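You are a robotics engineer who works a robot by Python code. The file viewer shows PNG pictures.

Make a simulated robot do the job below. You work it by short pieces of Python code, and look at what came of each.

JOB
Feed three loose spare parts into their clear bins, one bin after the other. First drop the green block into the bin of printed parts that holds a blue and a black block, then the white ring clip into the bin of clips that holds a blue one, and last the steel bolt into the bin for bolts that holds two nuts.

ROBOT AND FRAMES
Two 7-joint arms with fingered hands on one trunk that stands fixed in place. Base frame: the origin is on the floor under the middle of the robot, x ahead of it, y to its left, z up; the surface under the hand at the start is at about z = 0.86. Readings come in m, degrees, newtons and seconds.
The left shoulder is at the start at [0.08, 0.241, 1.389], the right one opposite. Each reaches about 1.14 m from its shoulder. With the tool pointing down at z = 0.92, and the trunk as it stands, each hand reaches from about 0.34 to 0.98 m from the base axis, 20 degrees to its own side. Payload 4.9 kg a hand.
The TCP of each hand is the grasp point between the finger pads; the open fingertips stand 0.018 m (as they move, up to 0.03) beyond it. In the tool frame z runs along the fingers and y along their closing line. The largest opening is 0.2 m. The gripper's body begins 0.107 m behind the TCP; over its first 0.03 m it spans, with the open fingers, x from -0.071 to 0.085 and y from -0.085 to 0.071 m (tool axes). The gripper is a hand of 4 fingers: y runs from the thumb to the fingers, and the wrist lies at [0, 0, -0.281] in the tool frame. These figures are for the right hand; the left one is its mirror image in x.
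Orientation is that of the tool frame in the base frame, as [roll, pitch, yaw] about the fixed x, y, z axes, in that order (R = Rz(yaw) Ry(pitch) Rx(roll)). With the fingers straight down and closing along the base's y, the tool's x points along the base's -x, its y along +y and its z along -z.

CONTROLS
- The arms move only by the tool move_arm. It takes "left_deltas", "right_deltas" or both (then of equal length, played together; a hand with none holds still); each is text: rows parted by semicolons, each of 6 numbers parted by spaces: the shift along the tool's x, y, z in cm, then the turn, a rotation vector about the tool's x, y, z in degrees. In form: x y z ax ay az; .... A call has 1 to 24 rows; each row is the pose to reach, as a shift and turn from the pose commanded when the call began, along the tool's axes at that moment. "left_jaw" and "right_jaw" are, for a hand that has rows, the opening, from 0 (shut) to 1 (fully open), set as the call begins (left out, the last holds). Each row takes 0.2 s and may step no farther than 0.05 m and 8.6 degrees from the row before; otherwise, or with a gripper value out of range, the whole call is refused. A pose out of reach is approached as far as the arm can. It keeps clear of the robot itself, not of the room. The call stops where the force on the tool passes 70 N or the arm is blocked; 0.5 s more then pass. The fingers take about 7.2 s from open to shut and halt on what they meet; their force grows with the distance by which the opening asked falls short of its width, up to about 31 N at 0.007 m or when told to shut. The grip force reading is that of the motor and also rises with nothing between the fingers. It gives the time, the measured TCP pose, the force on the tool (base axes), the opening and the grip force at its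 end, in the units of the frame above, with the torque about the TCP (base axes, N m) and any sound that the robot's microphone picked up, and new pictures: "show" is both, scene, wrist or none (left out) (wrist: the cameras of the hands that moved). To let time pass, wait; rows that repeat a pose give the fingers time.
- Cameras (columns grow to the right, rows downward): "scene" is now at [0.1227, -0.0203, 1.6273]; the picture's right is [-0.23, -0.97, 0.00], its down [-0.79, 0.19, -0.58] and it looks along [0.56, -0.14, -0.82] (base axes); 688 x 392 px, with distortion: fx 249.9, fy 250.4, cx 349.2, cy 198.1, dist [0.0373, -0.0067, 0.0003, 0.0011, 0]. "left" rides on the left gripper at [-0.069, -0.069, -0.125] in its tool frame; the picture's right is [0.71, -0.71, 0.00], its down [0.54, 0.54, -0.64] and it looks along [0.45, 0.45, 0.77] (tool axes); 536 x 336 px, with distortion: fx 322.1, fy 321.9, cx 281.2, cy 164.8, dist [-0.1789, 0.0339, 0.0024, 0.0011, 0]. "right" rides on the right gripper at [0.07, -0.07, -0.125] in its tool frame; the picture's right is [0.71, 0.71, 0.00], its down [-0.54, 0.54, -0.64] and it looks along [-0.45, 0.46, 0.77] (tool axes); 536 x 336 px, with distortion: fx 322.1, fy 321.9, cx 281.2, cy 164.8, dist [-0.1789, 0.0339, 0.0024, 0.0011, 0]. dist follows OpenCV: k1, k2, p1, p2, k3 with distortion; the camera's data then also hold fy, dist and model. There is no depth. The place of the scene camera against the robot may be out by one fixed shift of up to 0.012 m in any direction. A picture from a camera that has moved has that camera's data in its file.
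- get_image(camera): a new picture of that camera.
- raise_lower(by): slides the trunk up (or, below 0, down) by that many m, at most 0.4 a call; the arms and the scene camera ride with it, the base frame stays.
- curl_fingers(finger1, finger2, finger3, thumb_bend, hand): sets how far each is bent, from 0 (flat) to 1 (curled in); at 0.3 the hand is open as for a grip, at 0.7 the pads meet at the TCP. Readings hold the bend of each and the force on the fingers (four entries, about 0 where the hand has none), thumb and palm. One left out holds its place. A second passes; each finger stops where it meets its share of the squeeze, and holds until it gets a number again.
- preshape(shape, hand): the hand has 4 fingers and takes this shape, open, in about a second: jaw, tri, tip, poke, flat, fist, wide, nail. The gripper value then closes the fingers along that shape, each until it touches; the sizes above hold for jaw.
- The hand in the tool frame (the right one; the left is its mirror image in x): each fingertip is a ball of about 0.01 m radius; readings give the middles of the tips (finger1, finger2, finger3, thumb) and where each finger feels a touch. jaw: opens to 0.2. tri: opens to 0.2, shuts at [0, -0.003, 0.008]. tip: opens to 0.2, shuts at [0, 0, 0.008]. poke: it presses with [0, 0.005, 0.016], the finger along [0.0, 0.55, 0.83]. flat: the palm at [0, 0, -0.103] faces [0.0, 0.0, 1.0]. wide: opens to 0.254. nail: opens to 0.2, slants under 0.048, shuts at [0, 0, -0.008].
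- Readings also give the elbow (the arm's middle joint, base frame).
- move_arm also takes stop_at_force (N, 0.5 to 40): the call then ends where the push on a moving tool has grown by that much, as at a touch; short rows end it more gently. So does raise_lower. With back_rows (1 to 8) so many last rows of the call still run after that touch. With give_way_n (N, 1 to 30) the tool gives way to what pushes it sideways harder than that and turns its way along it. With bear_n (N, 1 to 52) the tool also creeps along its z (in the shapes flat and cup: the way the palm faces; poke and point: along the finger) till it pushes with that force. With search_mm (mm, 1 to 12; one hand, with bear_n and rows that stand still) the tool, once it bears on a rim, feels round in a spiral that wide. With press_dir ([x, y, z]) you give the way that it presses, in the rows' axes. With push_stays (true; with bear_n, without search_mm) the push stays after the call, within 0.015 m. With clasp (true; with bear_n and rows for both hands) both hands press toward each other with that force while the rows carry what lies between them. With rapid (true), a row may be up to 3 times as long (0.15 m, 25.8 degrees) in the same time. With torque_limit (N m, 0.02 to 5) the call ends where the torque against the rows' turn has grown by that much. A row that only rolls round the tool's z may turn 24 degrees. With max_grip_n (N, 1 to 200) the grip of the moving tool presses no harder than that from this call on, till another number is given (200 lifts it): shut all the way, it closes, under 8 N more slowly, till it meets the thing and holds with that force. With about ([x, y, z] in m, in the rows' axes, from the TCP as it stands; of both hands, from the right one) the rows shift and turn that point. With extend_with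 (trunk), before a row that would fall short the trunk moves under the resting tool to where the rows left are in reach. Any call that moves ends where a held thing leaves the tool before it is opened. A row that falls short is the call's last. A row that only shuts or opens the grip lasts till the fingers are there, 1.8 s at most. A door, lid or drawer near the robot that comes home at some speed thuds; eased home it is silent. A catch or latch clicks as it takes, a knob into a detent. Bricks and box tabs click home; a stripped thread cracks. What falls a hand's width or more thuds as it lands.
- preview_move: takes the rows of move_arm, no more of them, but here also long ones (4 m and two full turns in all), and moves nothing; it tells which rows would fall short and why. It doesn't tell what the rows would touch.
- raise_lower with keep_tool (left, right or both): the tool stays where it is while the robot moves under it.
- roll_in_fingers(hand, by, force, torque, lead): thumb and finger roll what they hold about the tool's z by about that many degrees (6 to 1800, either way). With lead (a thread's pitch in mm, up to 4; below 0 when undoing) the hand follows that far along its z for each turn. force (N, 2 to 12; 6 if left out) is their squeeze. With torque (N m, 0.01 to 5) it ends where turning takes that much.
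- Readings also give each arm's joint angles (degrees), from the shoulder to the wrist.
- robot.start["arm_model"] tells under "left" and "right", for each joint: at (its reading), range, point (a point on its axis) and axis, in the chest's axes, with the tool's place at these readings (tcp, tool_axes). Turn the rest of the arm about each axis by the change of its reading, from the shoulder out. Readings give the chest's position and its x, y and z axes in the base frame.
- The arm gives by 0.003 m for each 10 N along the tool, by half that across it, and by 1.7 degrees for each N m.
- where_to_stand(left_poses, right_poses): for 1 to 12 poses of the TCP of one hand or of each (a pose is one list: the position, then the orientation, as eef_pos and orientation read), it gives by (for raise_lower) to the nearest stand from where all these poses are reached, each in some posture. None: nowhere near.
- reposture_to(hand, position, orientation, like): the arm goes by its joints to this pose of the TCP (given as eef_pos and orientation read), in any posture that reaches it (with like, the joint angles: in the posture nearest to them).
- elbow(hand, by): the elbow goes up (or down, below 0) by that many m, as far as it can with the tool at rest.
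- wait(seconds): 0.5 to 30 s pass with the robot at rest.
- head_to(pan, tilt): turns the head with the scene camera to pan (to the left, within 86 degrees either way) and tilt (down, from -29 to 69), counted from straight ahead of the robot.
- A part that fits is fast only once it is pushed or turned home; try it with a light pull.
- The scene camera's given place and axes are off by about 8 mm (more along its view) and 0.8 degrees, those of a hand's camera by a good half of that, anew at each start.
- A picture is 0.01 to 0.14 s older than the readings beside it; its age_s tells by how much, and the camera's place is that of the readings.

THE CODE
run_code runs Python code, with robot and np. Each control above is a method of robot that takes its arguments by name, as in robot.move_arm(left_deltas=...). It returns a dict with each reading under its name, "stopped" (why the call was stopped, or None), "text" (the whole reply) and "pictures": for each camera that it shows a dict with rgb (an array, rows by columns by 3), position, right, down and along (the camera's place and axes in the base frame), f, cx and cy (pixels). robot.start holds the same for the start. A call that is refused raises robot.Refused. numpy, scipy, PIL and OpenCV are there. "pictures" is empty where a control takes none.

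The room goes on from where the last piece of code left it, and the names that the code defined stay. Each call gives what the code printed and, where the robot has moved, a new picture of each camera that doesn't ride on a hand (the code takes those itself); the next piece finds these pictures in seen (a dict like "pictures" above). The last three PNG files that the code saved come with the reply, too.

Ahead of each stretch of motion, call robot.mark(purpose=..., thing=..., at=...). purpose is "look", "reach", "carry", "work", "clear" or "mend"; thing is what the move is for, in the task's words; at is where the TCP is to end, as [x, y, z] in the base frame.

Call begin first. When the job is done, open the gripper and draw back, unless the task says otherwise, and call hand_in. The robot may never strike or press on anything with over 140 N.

Request:
begin()

```text
The code runs in /workdir/runs/start0.
time: 0.0
left_eef_pos: [0.7384, 0.2953, 1.2355]
left_orientation: [-179.9, -0.1, -180.0]
left_contact_force: [0.4, 0.1, 0.1]
left_moment: [0.05, 0.01, 0.02]
left_width: 0.2001
left_grip_force: 0.1
left_shape: jaw
left_bend: [0.3, 0.3, 0.3, 0.3]
left_finger forces: [0.0, 0.0, 0.0, 0.0, 0.0, 0.1]
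left_fingertips: [[-0.1103, -0.0007, 0.0083], [0.0006, 0.11, 0.0077], [0.1097, 0.0008, 0.0079], [-0.0004, -0.1101, 0.0078]]
left_joint angles: [-34.0, 82.3, 64.2, 90.2, -81.4, -115.5, 37.5]
left_elbow: [0.4696, 0.0256, 1.3484]
right_eef_pos: [0.7293, -0.3591, 1.2101]
right_orientation: [-180.0, -0.1, 179.9]
right_contact_force: [0.7, 0.1, 0.1]
right_moment: [0.02, -0.01, 0.02]
right_width: 0.1998
right_grip_force: 0.1
right_shape: jaw
right_bend: [0.3, 0.3, 0.3, 0.3]
right_finger forces: [0.0, 0.0, 0.0, 0.0, 0.0, 0.0]
right_fingertips: [[0.1094, 0.0005, 0.0084], [0.0001, 0.1087, 0.0079], [-0.1089, -0.0002, 0.008], [-0.0001, -0.1111, 0.0078]]
right_joint angles: [-33.7, 99.2, 86.3, 91.3, 80.9, 93.4, 31.8]
right_elbow: [0.4697, -0.0319, 1.4615]
trunk travel left (down, up): [-0.407, 0.433]
chest position: [0.0073, 0.0005, 1.3892]
chest axes: [[1.0, -0.0002, -0.0057], [0.0002, 1.0, 0.0002], [0.0057, -0.0002, 1.0]]
head pan, tilt: [-13.4, 54.3]
at 0 s; pictures: scene
```

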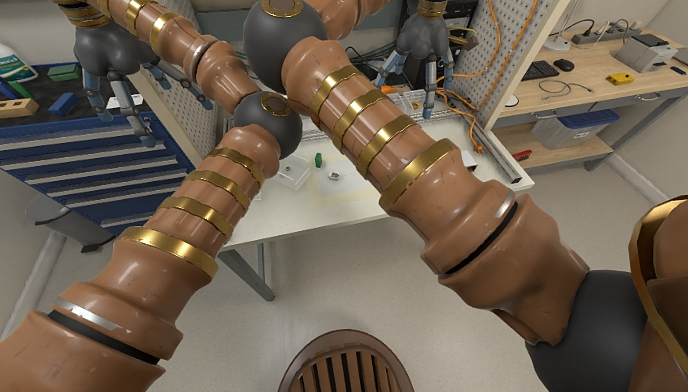

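```python
from PIL import Image
import cv2, json
def save(p,name,scale=2):
    im=Image.fromarray(p['rgb']); im=im.resize((im.width*scale,im.height*scale),Image.LANCZOS); im.save(name)
P={}
for c in ['scene','left','right']:
    r=robot.get_image(camera=c)
    print(r['text'])
    P[c]=r['pictures'][c]
    print({k:v for k,v in P[c].items() if k!='rgb'})
    save(P[c],c+'0.png')
print(robot.start.keys())
print(robot.start['arm_model'])
```

```text
taken
{'position': array([ 0.1227, -0.0203,  1.6273]), 'right': array([-0.2324, -0.9726,  0.0011]), 'down': array([-0.7936,  0.1889, -0.5783]), 'along': array([ 0.5623, -0.1353, -0.8158]), 'f': 249.9, 'cx': 349.2, 'cy': 198.1, 'fy': 250.4, 'dist': array([ 0.0373, -0.0067,  0.0003,  0.0011,  0.    ]), 'model': 'radial', 'age_s': 0.019}
taken
{'position': array([0.8084, 0.2259, 1.3609]), 'right': array([-0.7083, -0.7059,  0.0018]), 'down': array([-0.5398,  0.5432,  0.6431]), 'along': array([-0.455 ,  0.4545, -0.7658]), 'f': 322.1, 'cx': 281.2, 'cy': 164.8, 'fy': 321.9, 'dist': array([-0.1789,  0.0339,  0.0024,  0.0011,  0.    ]), 'model': 'radial', 'age_s': 0.037}
taken
{'position': array([ 0.6607, -0.4288,  1.3341]), 'right': array([-0.7058,  0.7084,  0.0018]), 'down': array([0.5433, 0.5396, 0.6431]), 'along': array([ 0.4546,  0.4549, -0.7658]), 'f': 322.1, 'cx': 281.2, 'cy': 164.8, 'fy': 321.9, 'dist': array([-0.1789,  0.0339,  0.0024,  0.0011,  0.    ]), 'model': 'radial', 'age_s': 0.04}
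dict_keys(['stopped', 'text', 'time', 'left_eef_pos', 'left_orientation', 'left_contact_force', 'left_moment', 'left_width', 'left_grip_force', 'left_shape', 'left_bend', 'left_finger forces', 'left_fingertips', 'left_joint angles', 'left_elbow', 'right_eef_pos', 'right_orientation', 'right_contact_force', 'right_moment', 'right_width', 'right_grip_force', 'right_shape', 'right_bend', 'right_finger forces', 'right_fingertips', 'right_joint angles', 'right_elbow', 'trunk travel left (down, up)', 'chest position', 'chest axes', 'head pan, tilt', 'pictures', 'arm_model'])
{'left': {'at': [-33.99, 82.35, 64.18, 90.2, -81.38, -115.48, 37.53], 'range': [[-107.0, 107.0], [-66.0, 124.0], [-147.0, 147.0], [2.0, 147.0], [-164.0, 164.0], [-115.0, 115.0], [-172.0, 172.0]], 'point': [[0.0715, 0.2412, 0.1108], [0.0721, 0.2412, 0.0005], [0.1825, 0.1668, -0.0167], [0.4626, 0.0229, -0.0389], [0.5689, 0.0947, 0.0133], [0.7222, 0.2956, 0.1354], [0.7229, 0.2956, 0.0654]], 'axis': [[-0.0057, 0.0002, 1.0], [-0.5591, -0.8291, -0.003], [-0.8225, 0.5541, 0.1284], [-0.1492, -0.4279, 0.8914], [-0.5461, -0.7159, -0.435], [0.7927, -0.6096, 0.0082], [-0.0098, 0.0007, 1.0]], 'slides': [False, False, False, False, False, False, False], 'tcp': [0.725, 0.2954, -0.1453], 'tool_axes': [[-1.0, 0.0005, -0.0098], [0.0005, 1.0, -0.0007], [0.0098, -0.0007, -1.0]]}, 'right': {'at': [-33.66, 99.23, 86.26, 91.35, 80.91, 93.36, 31.78], 'range': [[-107.0, 107.0], [-66.0, 124.0], [-147.0, 147.0], [2.0, 147.0], [-164.0, 164.0], [-115.0, 115.0], [-172.0, 172.0]], 'point': [[0.0715, -0.2407, 0.1109], [0.0721, -0.2407, 0.0006], [0.1822, -0.1673, 0.0227], [0.4616, -0.0307, 0.0772], [0.5654, -0.121, 0.0925], [0.7126, -0.3593, 0.1104], [0.7134, -0.3593, 0.0404]], 'axis': [[0.0057, -0.0002, -1.0], [0.5542, -0.8324, 0.0033],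 [0.8207, 0.5471, 0.1649], [0.175, 0.0342, -0.984], [0.5245, -0.849, 0.0638], [0.8504, 0.526, 0.0089], [0.0103, 0.0002, -0.9999]], 'slides': [False, False, False, False, False, False, False], 'tcp': [0.7155, -0.3592, -0.1703], 'tool_axes': [[-0.9999, 0.0007, -0.0103], [0.0007, 1.0, 0.0002], [0.0103, 0.0002, -0.9999]]}}
at 0 s; pictures: scene0.png, left0.png, right0.png
```

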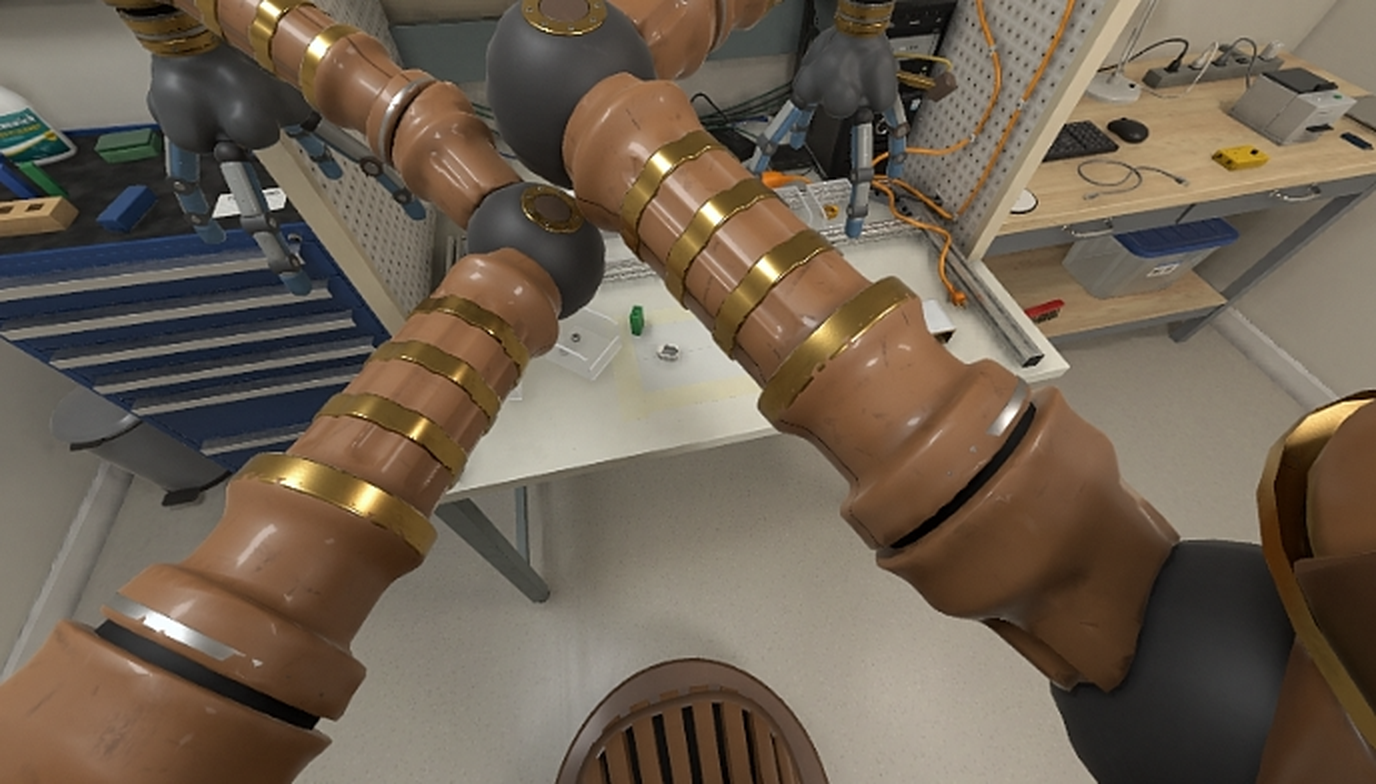

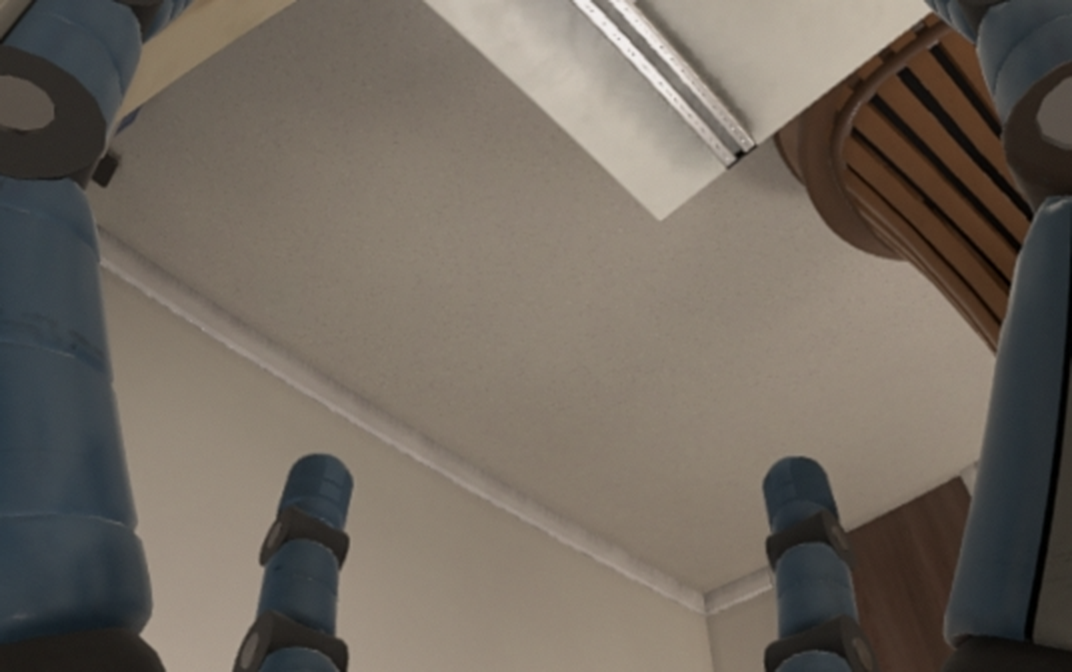

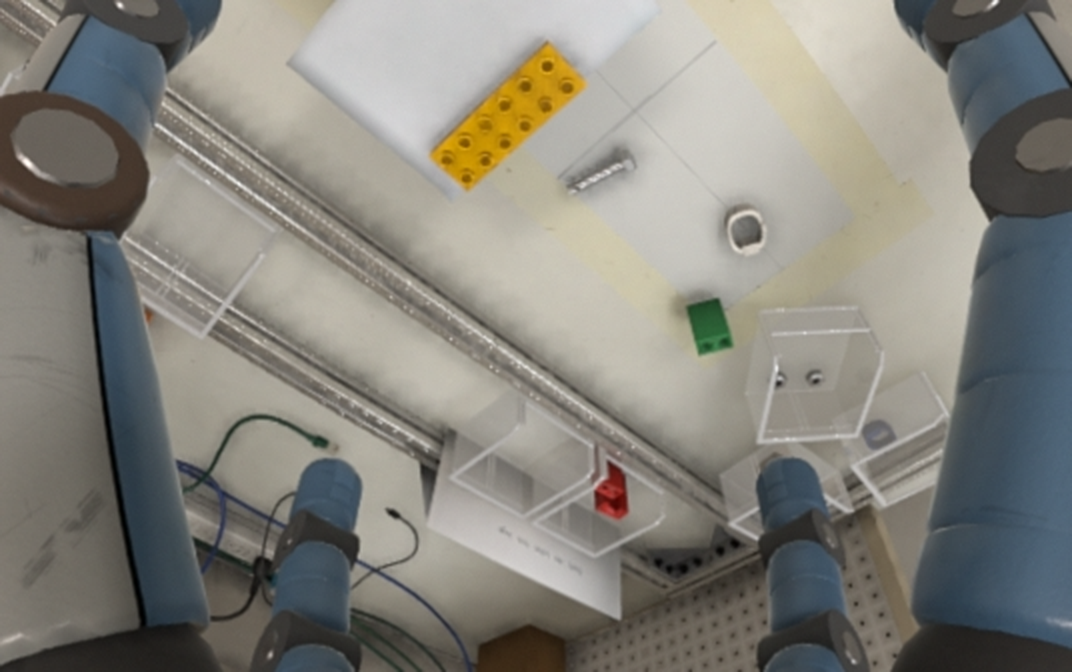

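```python
from scipy.spatial.transform import Rotation as Rot
def K(p): return np.array([[p['f'],0,p['cx']],[0,p['fy'],p['cy']],[0,0,1.]])
def Rc(p): return np.array([p['right'],p['down'],p['along']])
def ray(p,u,v):
    x=cv2.undistortPointsIter(np.array([[[u,v]]],float),K(p),np.array(p['dist']),None,None,(cv2.TERM_CRITERIA_COUNT|cv2.TERM_CRITERIA_EPS,100,1e-9))[0,0]
    d=Rc(p).T@np.array([x[0],x[1],1]); return d/np.linalg.norm(d)
def unp(p,u,v,z=0.86):
    d=ray(p,u,v); o=np.array(p['position']); return o+d*(z-o[2])/d[2]
def proj(p,X):
    X=np.atleast_2d(X).astype(float); c=(X-p['position'])@Rc(p).T
    x=c[:,0]/c[:,2]; y=c[:,1]/c[:,2]; k1,k2,p1,p2,k3=p['dist']; r2=x*x+y*y
    f=1+k1*r2+k2*r2*r2
    xd=x*f+2*p1*x*y+p2*(r2+2*x*x); yd=y*f+p1*(r2+2*y*y)+2*p2*x*y
    o=np.stack([p['f']*xd+p['cx'],p['fy']*yd+p['cy']],1); o[c[:,2]<=0.01]=-1000
    return o
def tri(obs):
    A=np.zeros((3,3));b=np.zeros(3)
    for p,u,v in obs:
        d=ray(p,u,v);M=np.eye(3)-np.outer(d,d);A+=M;b+=M@p['position']
    X=np.linalg.solve(A,b)
    return X,[np.round(proj(p,X)[0]-[u,v],1) for p,u,v in obs]
def crop(p,box,scale,name,grid=None):
    from PIL import ImageDraw
    im=Image.fromarray(p['rgb']).crop(box); im=im.resize((im.width*scale,im.height*scale),Image.BICUBIC)
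    if grid:
        d=ImageDraw.Draw(im)
        for u in range((box[0]//grid+1)*grid,box[2],grid):
            x=(u-box[0]+.5)*scale; d.line([x,0,x,8],fill='red'); d.text((x+2,8),str(u),fill='red')
        for v in range((box[1]//grid+1)*grid,box[3],grid):
            y=(v-box[1]+.5)*scale; d.line([0,y,8,y],fill='red'); d.text((10,y-5),str(v),fill='red')
    im.save(name); return im
def ortho(p,xr,yr,z,res,name,step=0.05):
    from PIL import ImageDraw
    xs=np.arange(xr[1],xr[0],-res); ys=np.arange(yr[1],yr[0],-res)
    Y,X=np.meshgrid(ys,xs); uv=proj(p,np.stack([X.ravel(),Y.ravel(),np.full(X.size,z)],1)).astype(np.float32)
    o=cv2.remap(p['rgb'],uv[:,0].reshape(X.shape),uv[:,1].reshape(X.shape),cv2.INTER_CUBIC)
    im=Image.fromarray(o); d=ImageDraw.Draw(im)
    for x in np.arange(np.ceil(xr[0]/step)*step,xr[1],step):
        r=(xr[1]-x)/res; d.text((2,r-5),'%.2f'%x,fill='red')
        for y in np.arange(np.ceil(yr[0]/step)*step,yr[1],step):
            c=(yr[1]-y)/res; d.line([c-2,r,c+2,r],fill='red'); d.line([c,r-2,c,r+2],fill='red')
    for y in np.arange(np.ceil(yr[0]/step)*step,yr[1],step):
        c=(yr[1]-y)/res; d.text((c-12,2),'%.2f'%y,fill='red')
    if name: im.save(name)
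    return im
np.set_printoptions(precision=4,suppress=True)
ortho(P['right'],(0.4,1.15),(-0.6,0.3),0.86,0.0008,'o1.png')
ortho(P['scene'],(0.3,1.15),(-0.8,0.4),0.86,0.001,'o2.png')
crop(P['right'],(200,130,500,336),4,'c1.png',20)
```

```text
at 0 s; pictures: o1.png, o2.png, c1.png
```

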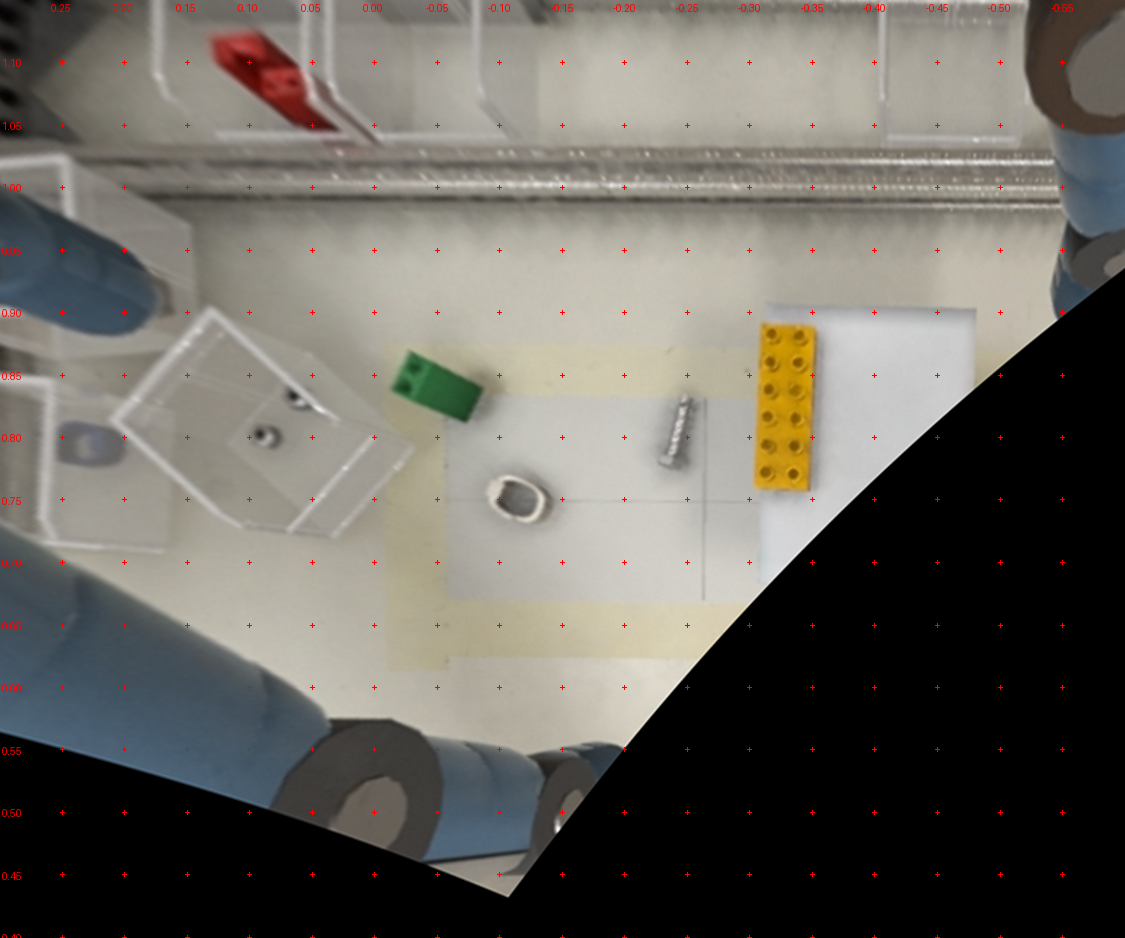

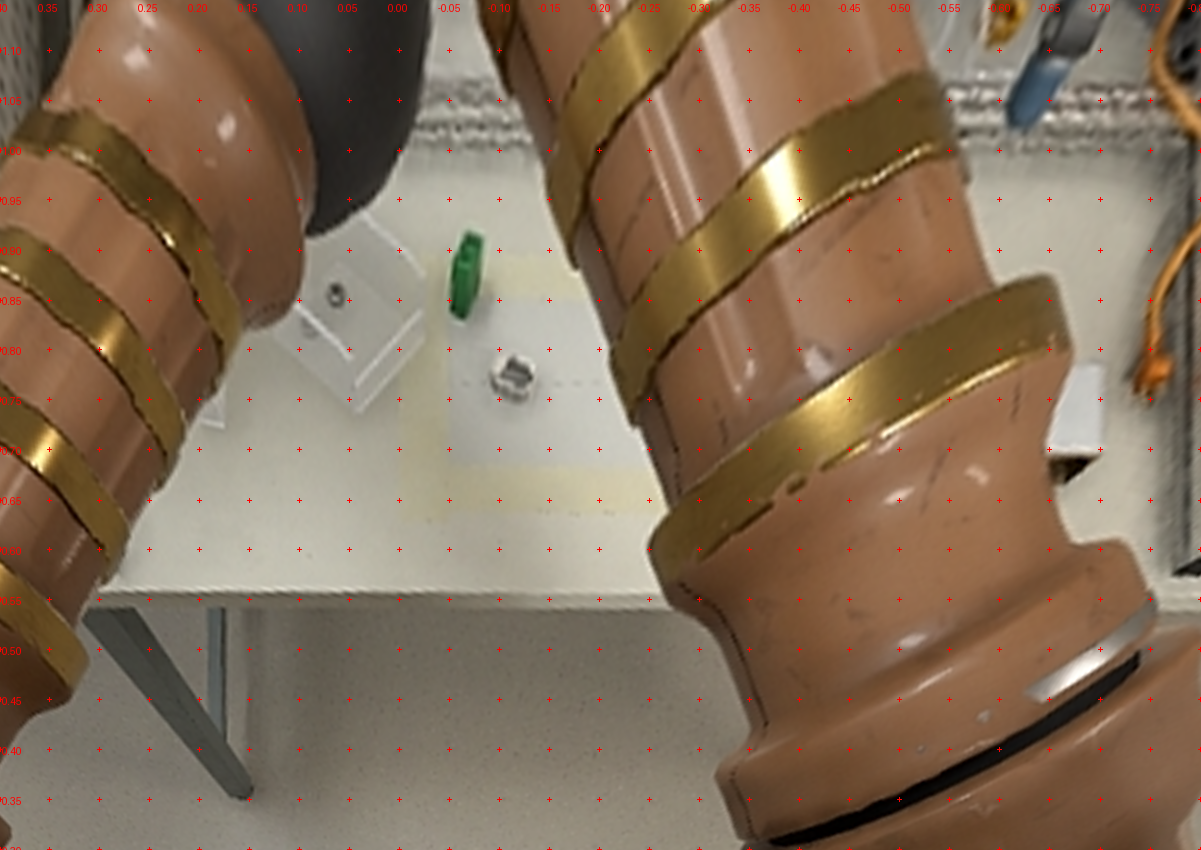

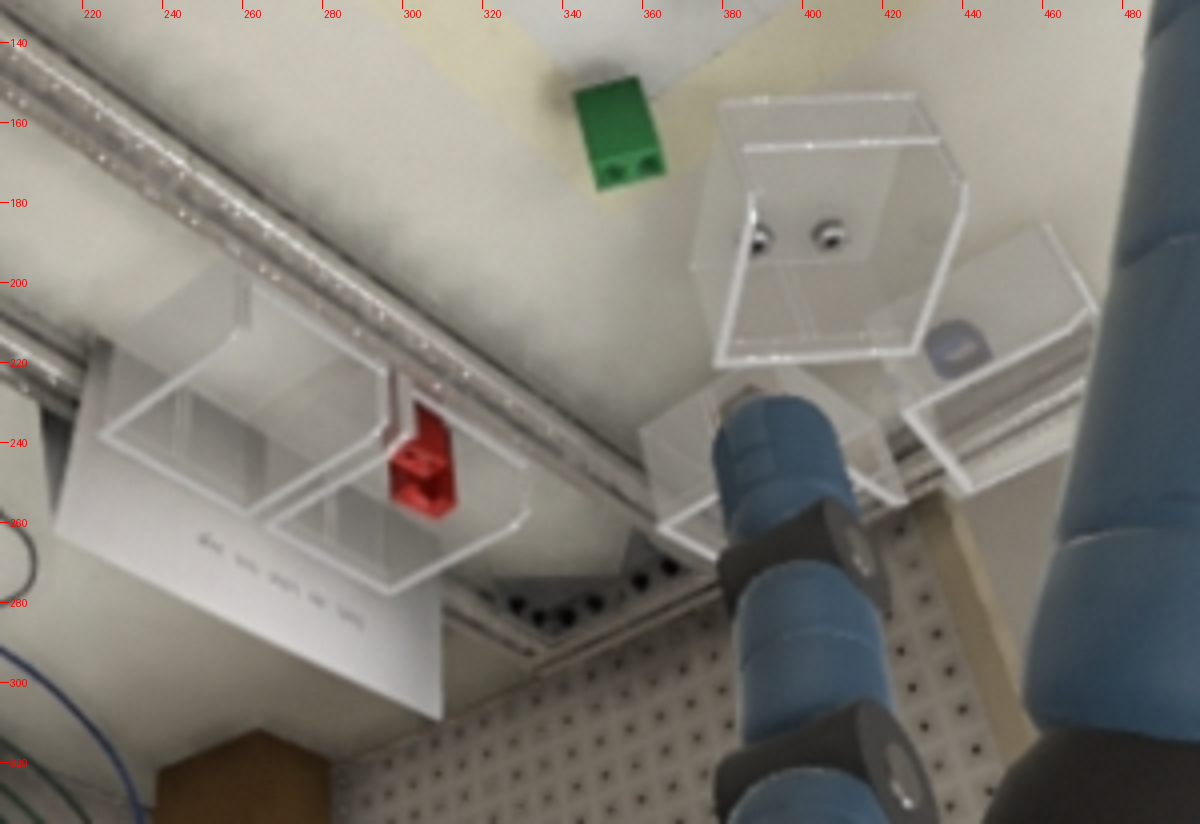

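```python
pr=P['right'];ps=P['scene'];pl=P['left']
for n,uv in dict(post1=(428,256),post2=(436,252),corner=(335,296)).items(): print(n,unp(pr,*uv))
print('table corner',unp(pl,330,109),'rail end',unp(pl,366,84,0.88),unp(pl,377,74,0.88))
a=crop(pr,(270,60,400,190),8,'c1.png',10)
b=crop(ps,(250,135,360,205),10,'c2.png',10)
crop(pr,(350,140,490,280),8,'c3.png',10)
def Rof(o): return Rot.from_euler('xyz',o,degrees=True)
S=robot.start
cmd={h:(np.array(S[h+'_eef_pos']),Rof(S[h+'_orientation'])) for h in ['left','right']}
def rows_of(h,poses):
    p0,R0=cmd[h]; out=[]
    for p,R in poses:
        d=R0.inv().apply(np.array(p)-p0)*100; rv=(R0.inv()*R).as_rotvec(degrees=True)
        out.append(' '.join('%.3f'%x for x in [*d,*rv]))
    return '; '.join(out)
def down(yaw): return Rot.from_euler('z',yaw,degrees=True)*Rof([180,0,180])
r=robot.preview_move(left_deltas=rows_of('left',[([0.78,0.1,1.15],down(-10)),([0.825,-0.075,1.02],down(-20)),([0.825,-0.075,0.9],down(-20)),([0.825,-0.075,1.03],down(-20)),([0.91,0.2,1.03],down(0))]))
print(r['text'])
```

```text
post1 [0.8902 0.3612 0.86  ]
post2 [0.8657 0.3614 0.86  ]
corner [1.1989 0.342  0.86  ]
table corner [0.541  0.3692 0.86  ] rail end [0.5465 0.2899 0.88  ] [0.5485 0.2659 0.88  ]
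every row is in reach
left fingertips at the last pose, as now bent (base frame): [[1.019, 0.2, 1.023], [0.909, 0.31, 1.023], [0.799, 0.2, 1.022], [0.909, 0.09, 1.022]]
at 0 s; pictures: scene, c1.png, c2.png, c3.png
```

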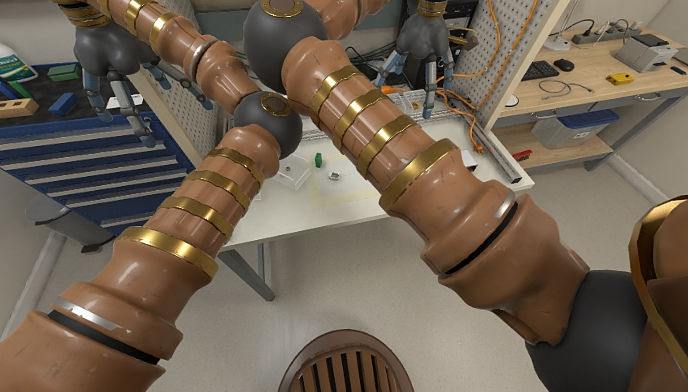

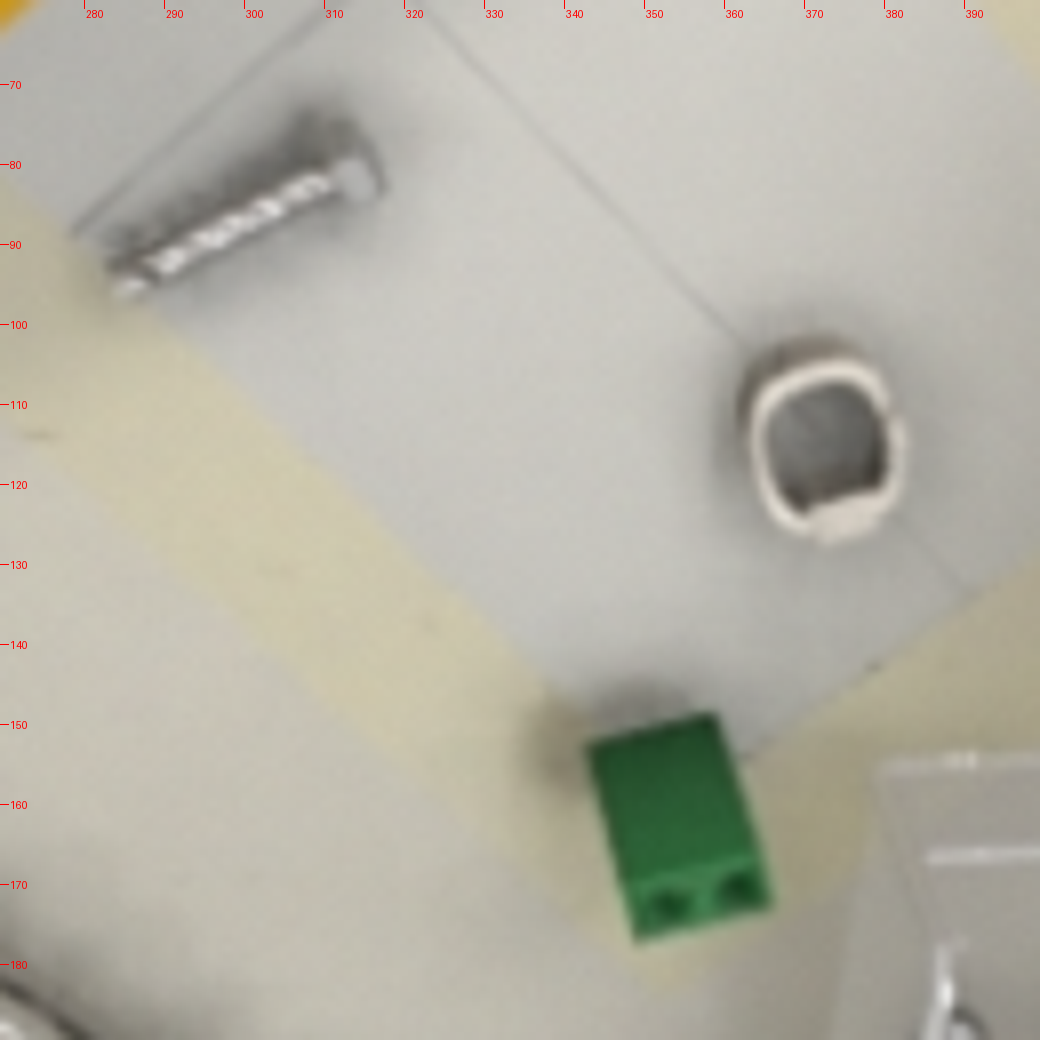

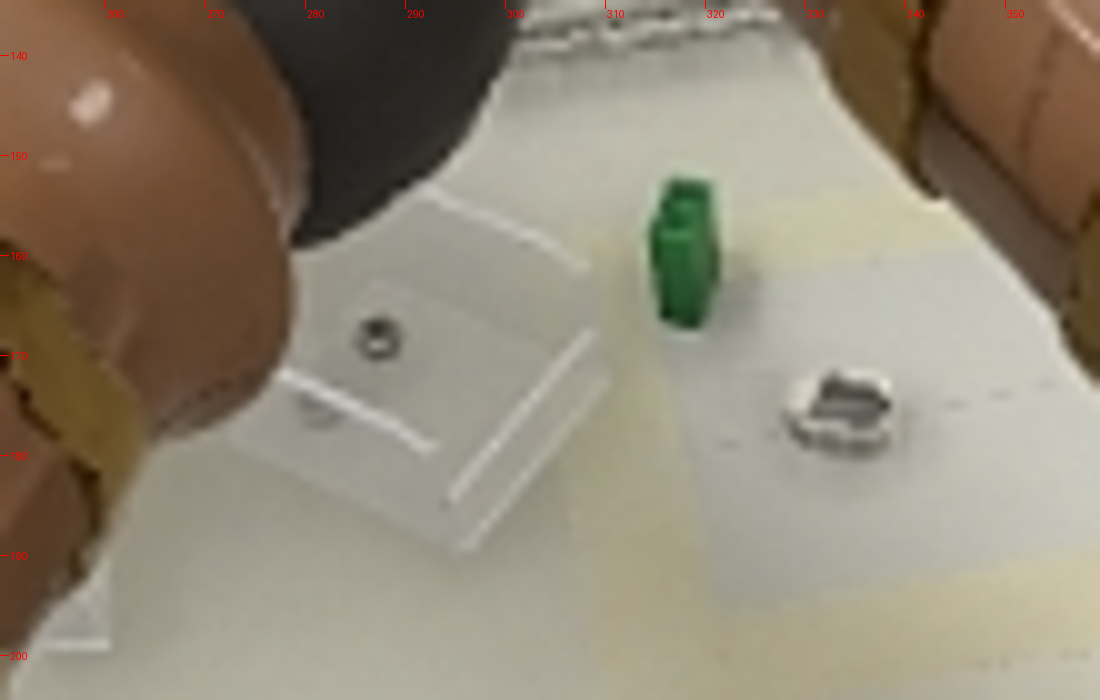

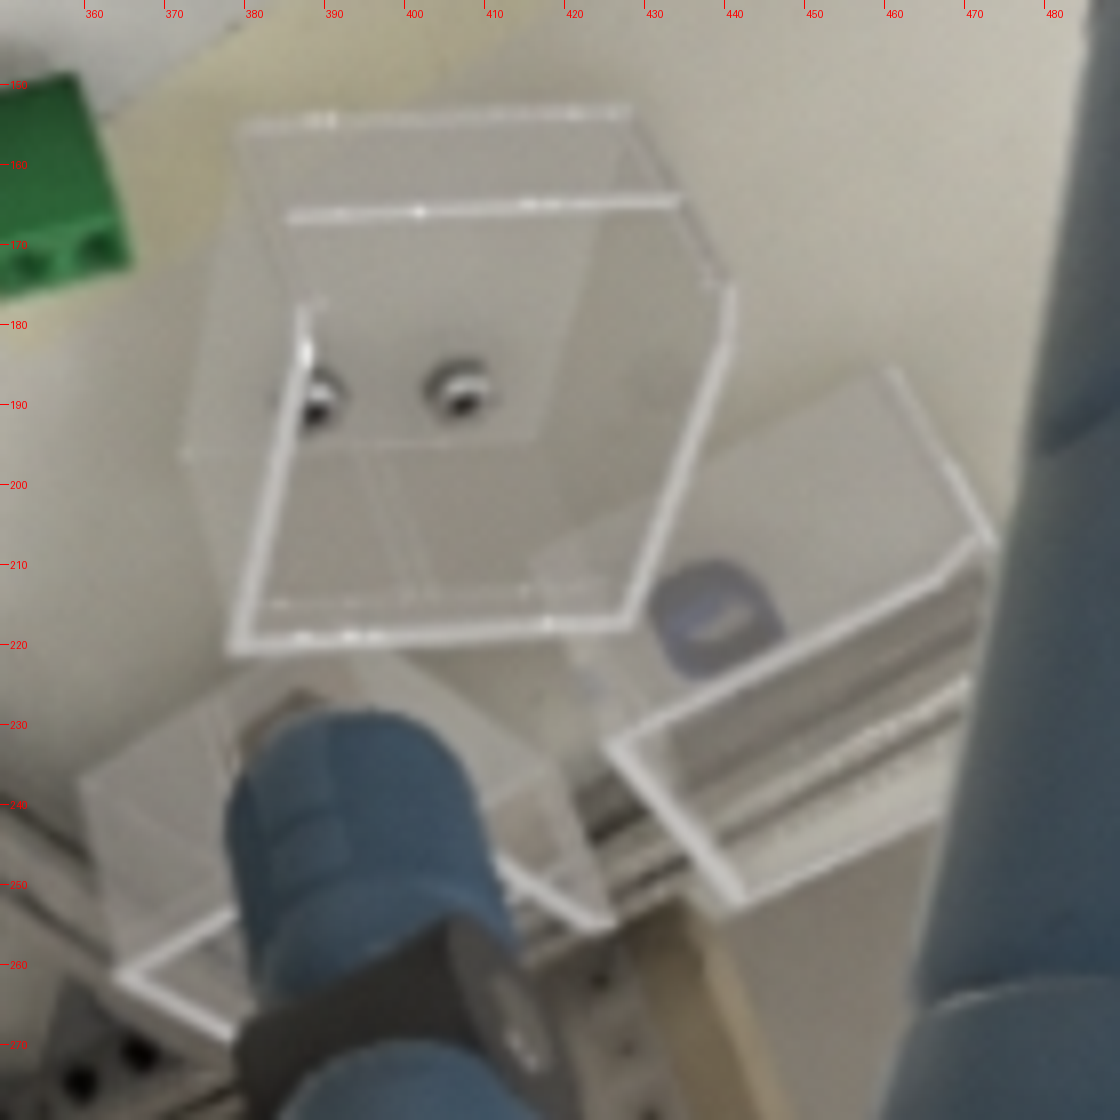

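```python
from scipy.interpolate import CubicSpline, PchipInterpolator
from scipy.spatial.transform import Slerp
last=S
def sync(r):
    global last
    last=r
    for h in ['left','right']:
        if h+'_eef_pos' in r: cmd[h]=(np.array(r[h+'_eef_pos']),Rof(r[h+'_orientation']))
def path(h,pts,R1=None,n=None,blend=0.04,vmax=0.035):
    p0,R0=cmd[h]; R1=R0 if R1 is None else R1
    W=[p0]+[np.array(p,float) for p in pts]; D=[W[0]]
    for i in range(1,len(W)-1):
        a,b,c=W[i-1],W[i],W[i+1]; la=np.linalg.norm(a-b); lc=np.linalg.norm(c-b)
        s=b+(a-b)/la*min(blend,la/2); e=b+(c-b)/lc*min(blend,lc/2)
        D+=[(1-t)**2*s+2*t*(1-t)*b+t*t*e for t in np.linspace(0,1,15)]
    D.append(W[-1]); D=np.array(D); L=np.r_[0,np.cumsum(np.linalg.norm(np.diff(D,axis=0),axis=1))]
    ang=np.degrees((R0.inv()*R1).magnitude())
    if n is None: n=int(min(24,max(3,np.ceil(max(L[-1]/vmax,ang/7.5)*1.5))))
    t=np.arange(1,n+1)/n; s=3*t**2-2*t**3
    sl=Slerp([0,1],Rot.concatenate([R0,R1]))
    return [(np.array([np.interp(k*L[-1],L,D[:,j]) for j in range(3)]),sl(min(k,1))) for k in s]
def brief(r,h):
    print('t',r['time'],'stopped',r['stopped'])
    for k in ['eef_pos','orientation','contact_force','width','grip_force','bend','finger forces','fingertips','joint angles','elbow']:
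        print(' ',h,k,r.get(h+'_'+k))
def go(h,poses,jaw=None,show='wrist',**kw):
    a={h+'_deltas':rows_of(h,poses)}
    if jaw is not None: a[h+'_jaw']=jaw
    r=robot.move_arm(show=show,**a,**kw); sync(r); return r
ps1=path('left',[[0.795,0.06,1.125]],down(-18),n=14)
print(robot.preview_move(left_deltas=rows_of('left',ps1))['text'])
robot.mark(purpose='reach',thing='green block',at=[0.828,-0.074,0.9])
r=go('left',ps1,jaw=0.3)
print(r['text'])
L1=r['pictures']['left']; save(L1,'l1.png')
R1=robot.get_image(camera='right')['pictures']['right']; save(R1,'r1.png')
```

```text
every row is in reach
left fingertips at the last pose, as now bent (base frame): [[0.899, 0.026, 1.117], [0.828, 0.165, 1.117], [0.69, 0.094, 1.117], [0.76, -0.045, 1.117]]
time: 4.0
left_eef_pos: [0.795, 0.06, 1.1237]
left_orientation: [179.6, -0.2, 161.9]
left_contact_force: [-0.3, 0.1, -0.6]
left_moment: [-0.02, -0.02, 0.01]
left_width: 0.0591
left_grip_force: 0.0
left_shape: jaw
left_bend: [0.58, 0.58, 0.58, 0.58]
left_finger forces: [0.0, 0.1, 0.0, 0.0, 0.1, 0.0]
left_fingertips: [[-0.0389, -0.0003, 0.008], [0.0002, 0.0382, 0.0088], [0.0393, 0.0004, 0.0083], [0.0004, -0.0401, 0.0072]]
left_joint angles: [-49.2, 81.2, 74.9, 75.7, -77.6, -101.9, 47.8]
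left_elbow: [0.3992, -0.067, 1.3332]
right_eef_pos: [0.7292, -0.3617, 1.2089]
right_orientation: [179.9, -0.1, 179.9]
right_contact_force: [-0.8, 0.8, 0.5]
right_moment: [-0.03, -0.01, 0.02]
right_width: 0.1998
right_grip_force: 0.0
right_shape: jaw
right_bend: [0.3, 0.3, 0.3, 0.3]
right_finger forces: [0.0, 0.1, 0.1, 0.0, 0.1, 0.1]
right_fingertips: [[0.1094, 0.0005, 0.0084], [0.0001, 0.1087, 0.0079], [-0.1089, -0.0002, 0.008], [-0.0001, -0.1111, 0.0078]]
right_joint angles: [-33.6, 99.2, 86.3, 91.3, 80.9, 93.4, 31.8]
right_elbow: [0.4697, -0.0319, 1.4615]
left joints allow a turn about the tool's z of: [220.0, 0.0]
trunk travel left (down, up): [-0.407, 0.433]
chest position: [0.0073, -0.0015, 1.3876]
chest axes: [[1.0, 0.0, -0.0056], [0.0, 1.0, 0.001], [0.0056, -0.001, 1.0]]
head pan, tilt: [-13.4, 54.3]
at 4 s; pictures: scene, l1.png, r1.png
```

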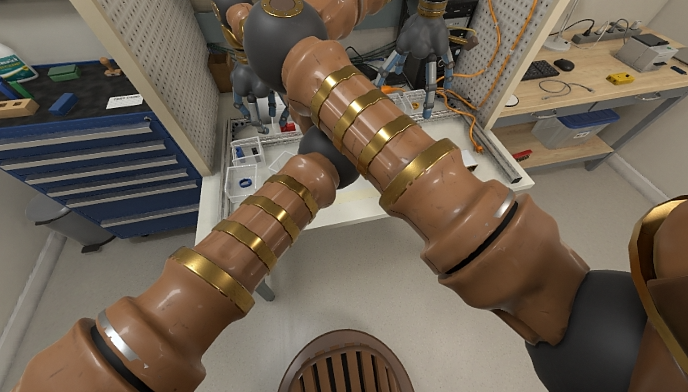

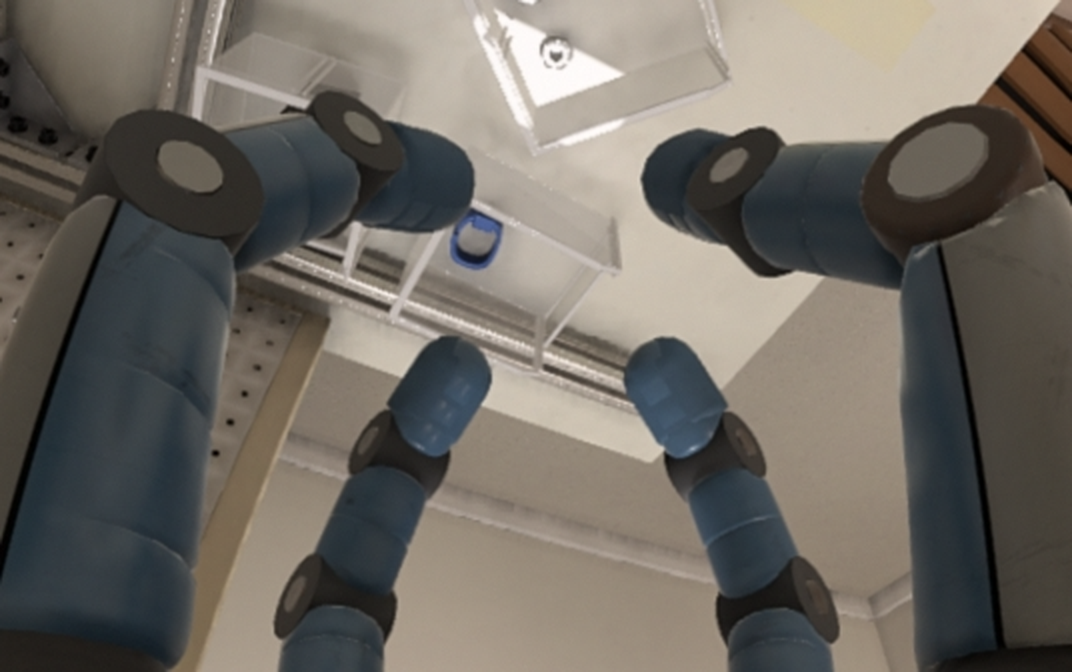

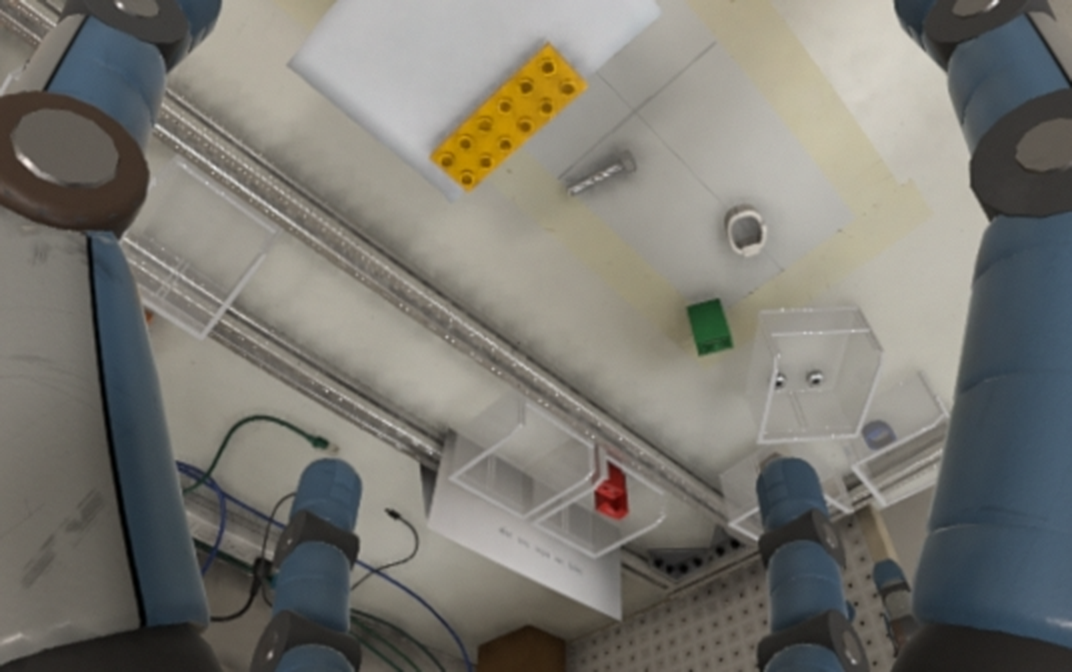

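```python
def avg(c,n=4):
    ps_=[robot.get_image(camera=c)['pictures'][c] for i in range(n)]
    p=dict(ps_[0]); p['rgb']=np.clip(np.mean([q['rgb'].astype(float) for q in ps_],0),0,255).astype(np.uint8); return p
S1=seen['scene']
crop(S1,(205,115,305,215),10,'c1.png',10)
crop(L1,(80,0,380,200),4,'c2.png',10)
crop(S1,(370,75,450,135),10,'c3.png',10)
```

```text
at 4 s; pictures: c1.png, c2.png, c3.png
```

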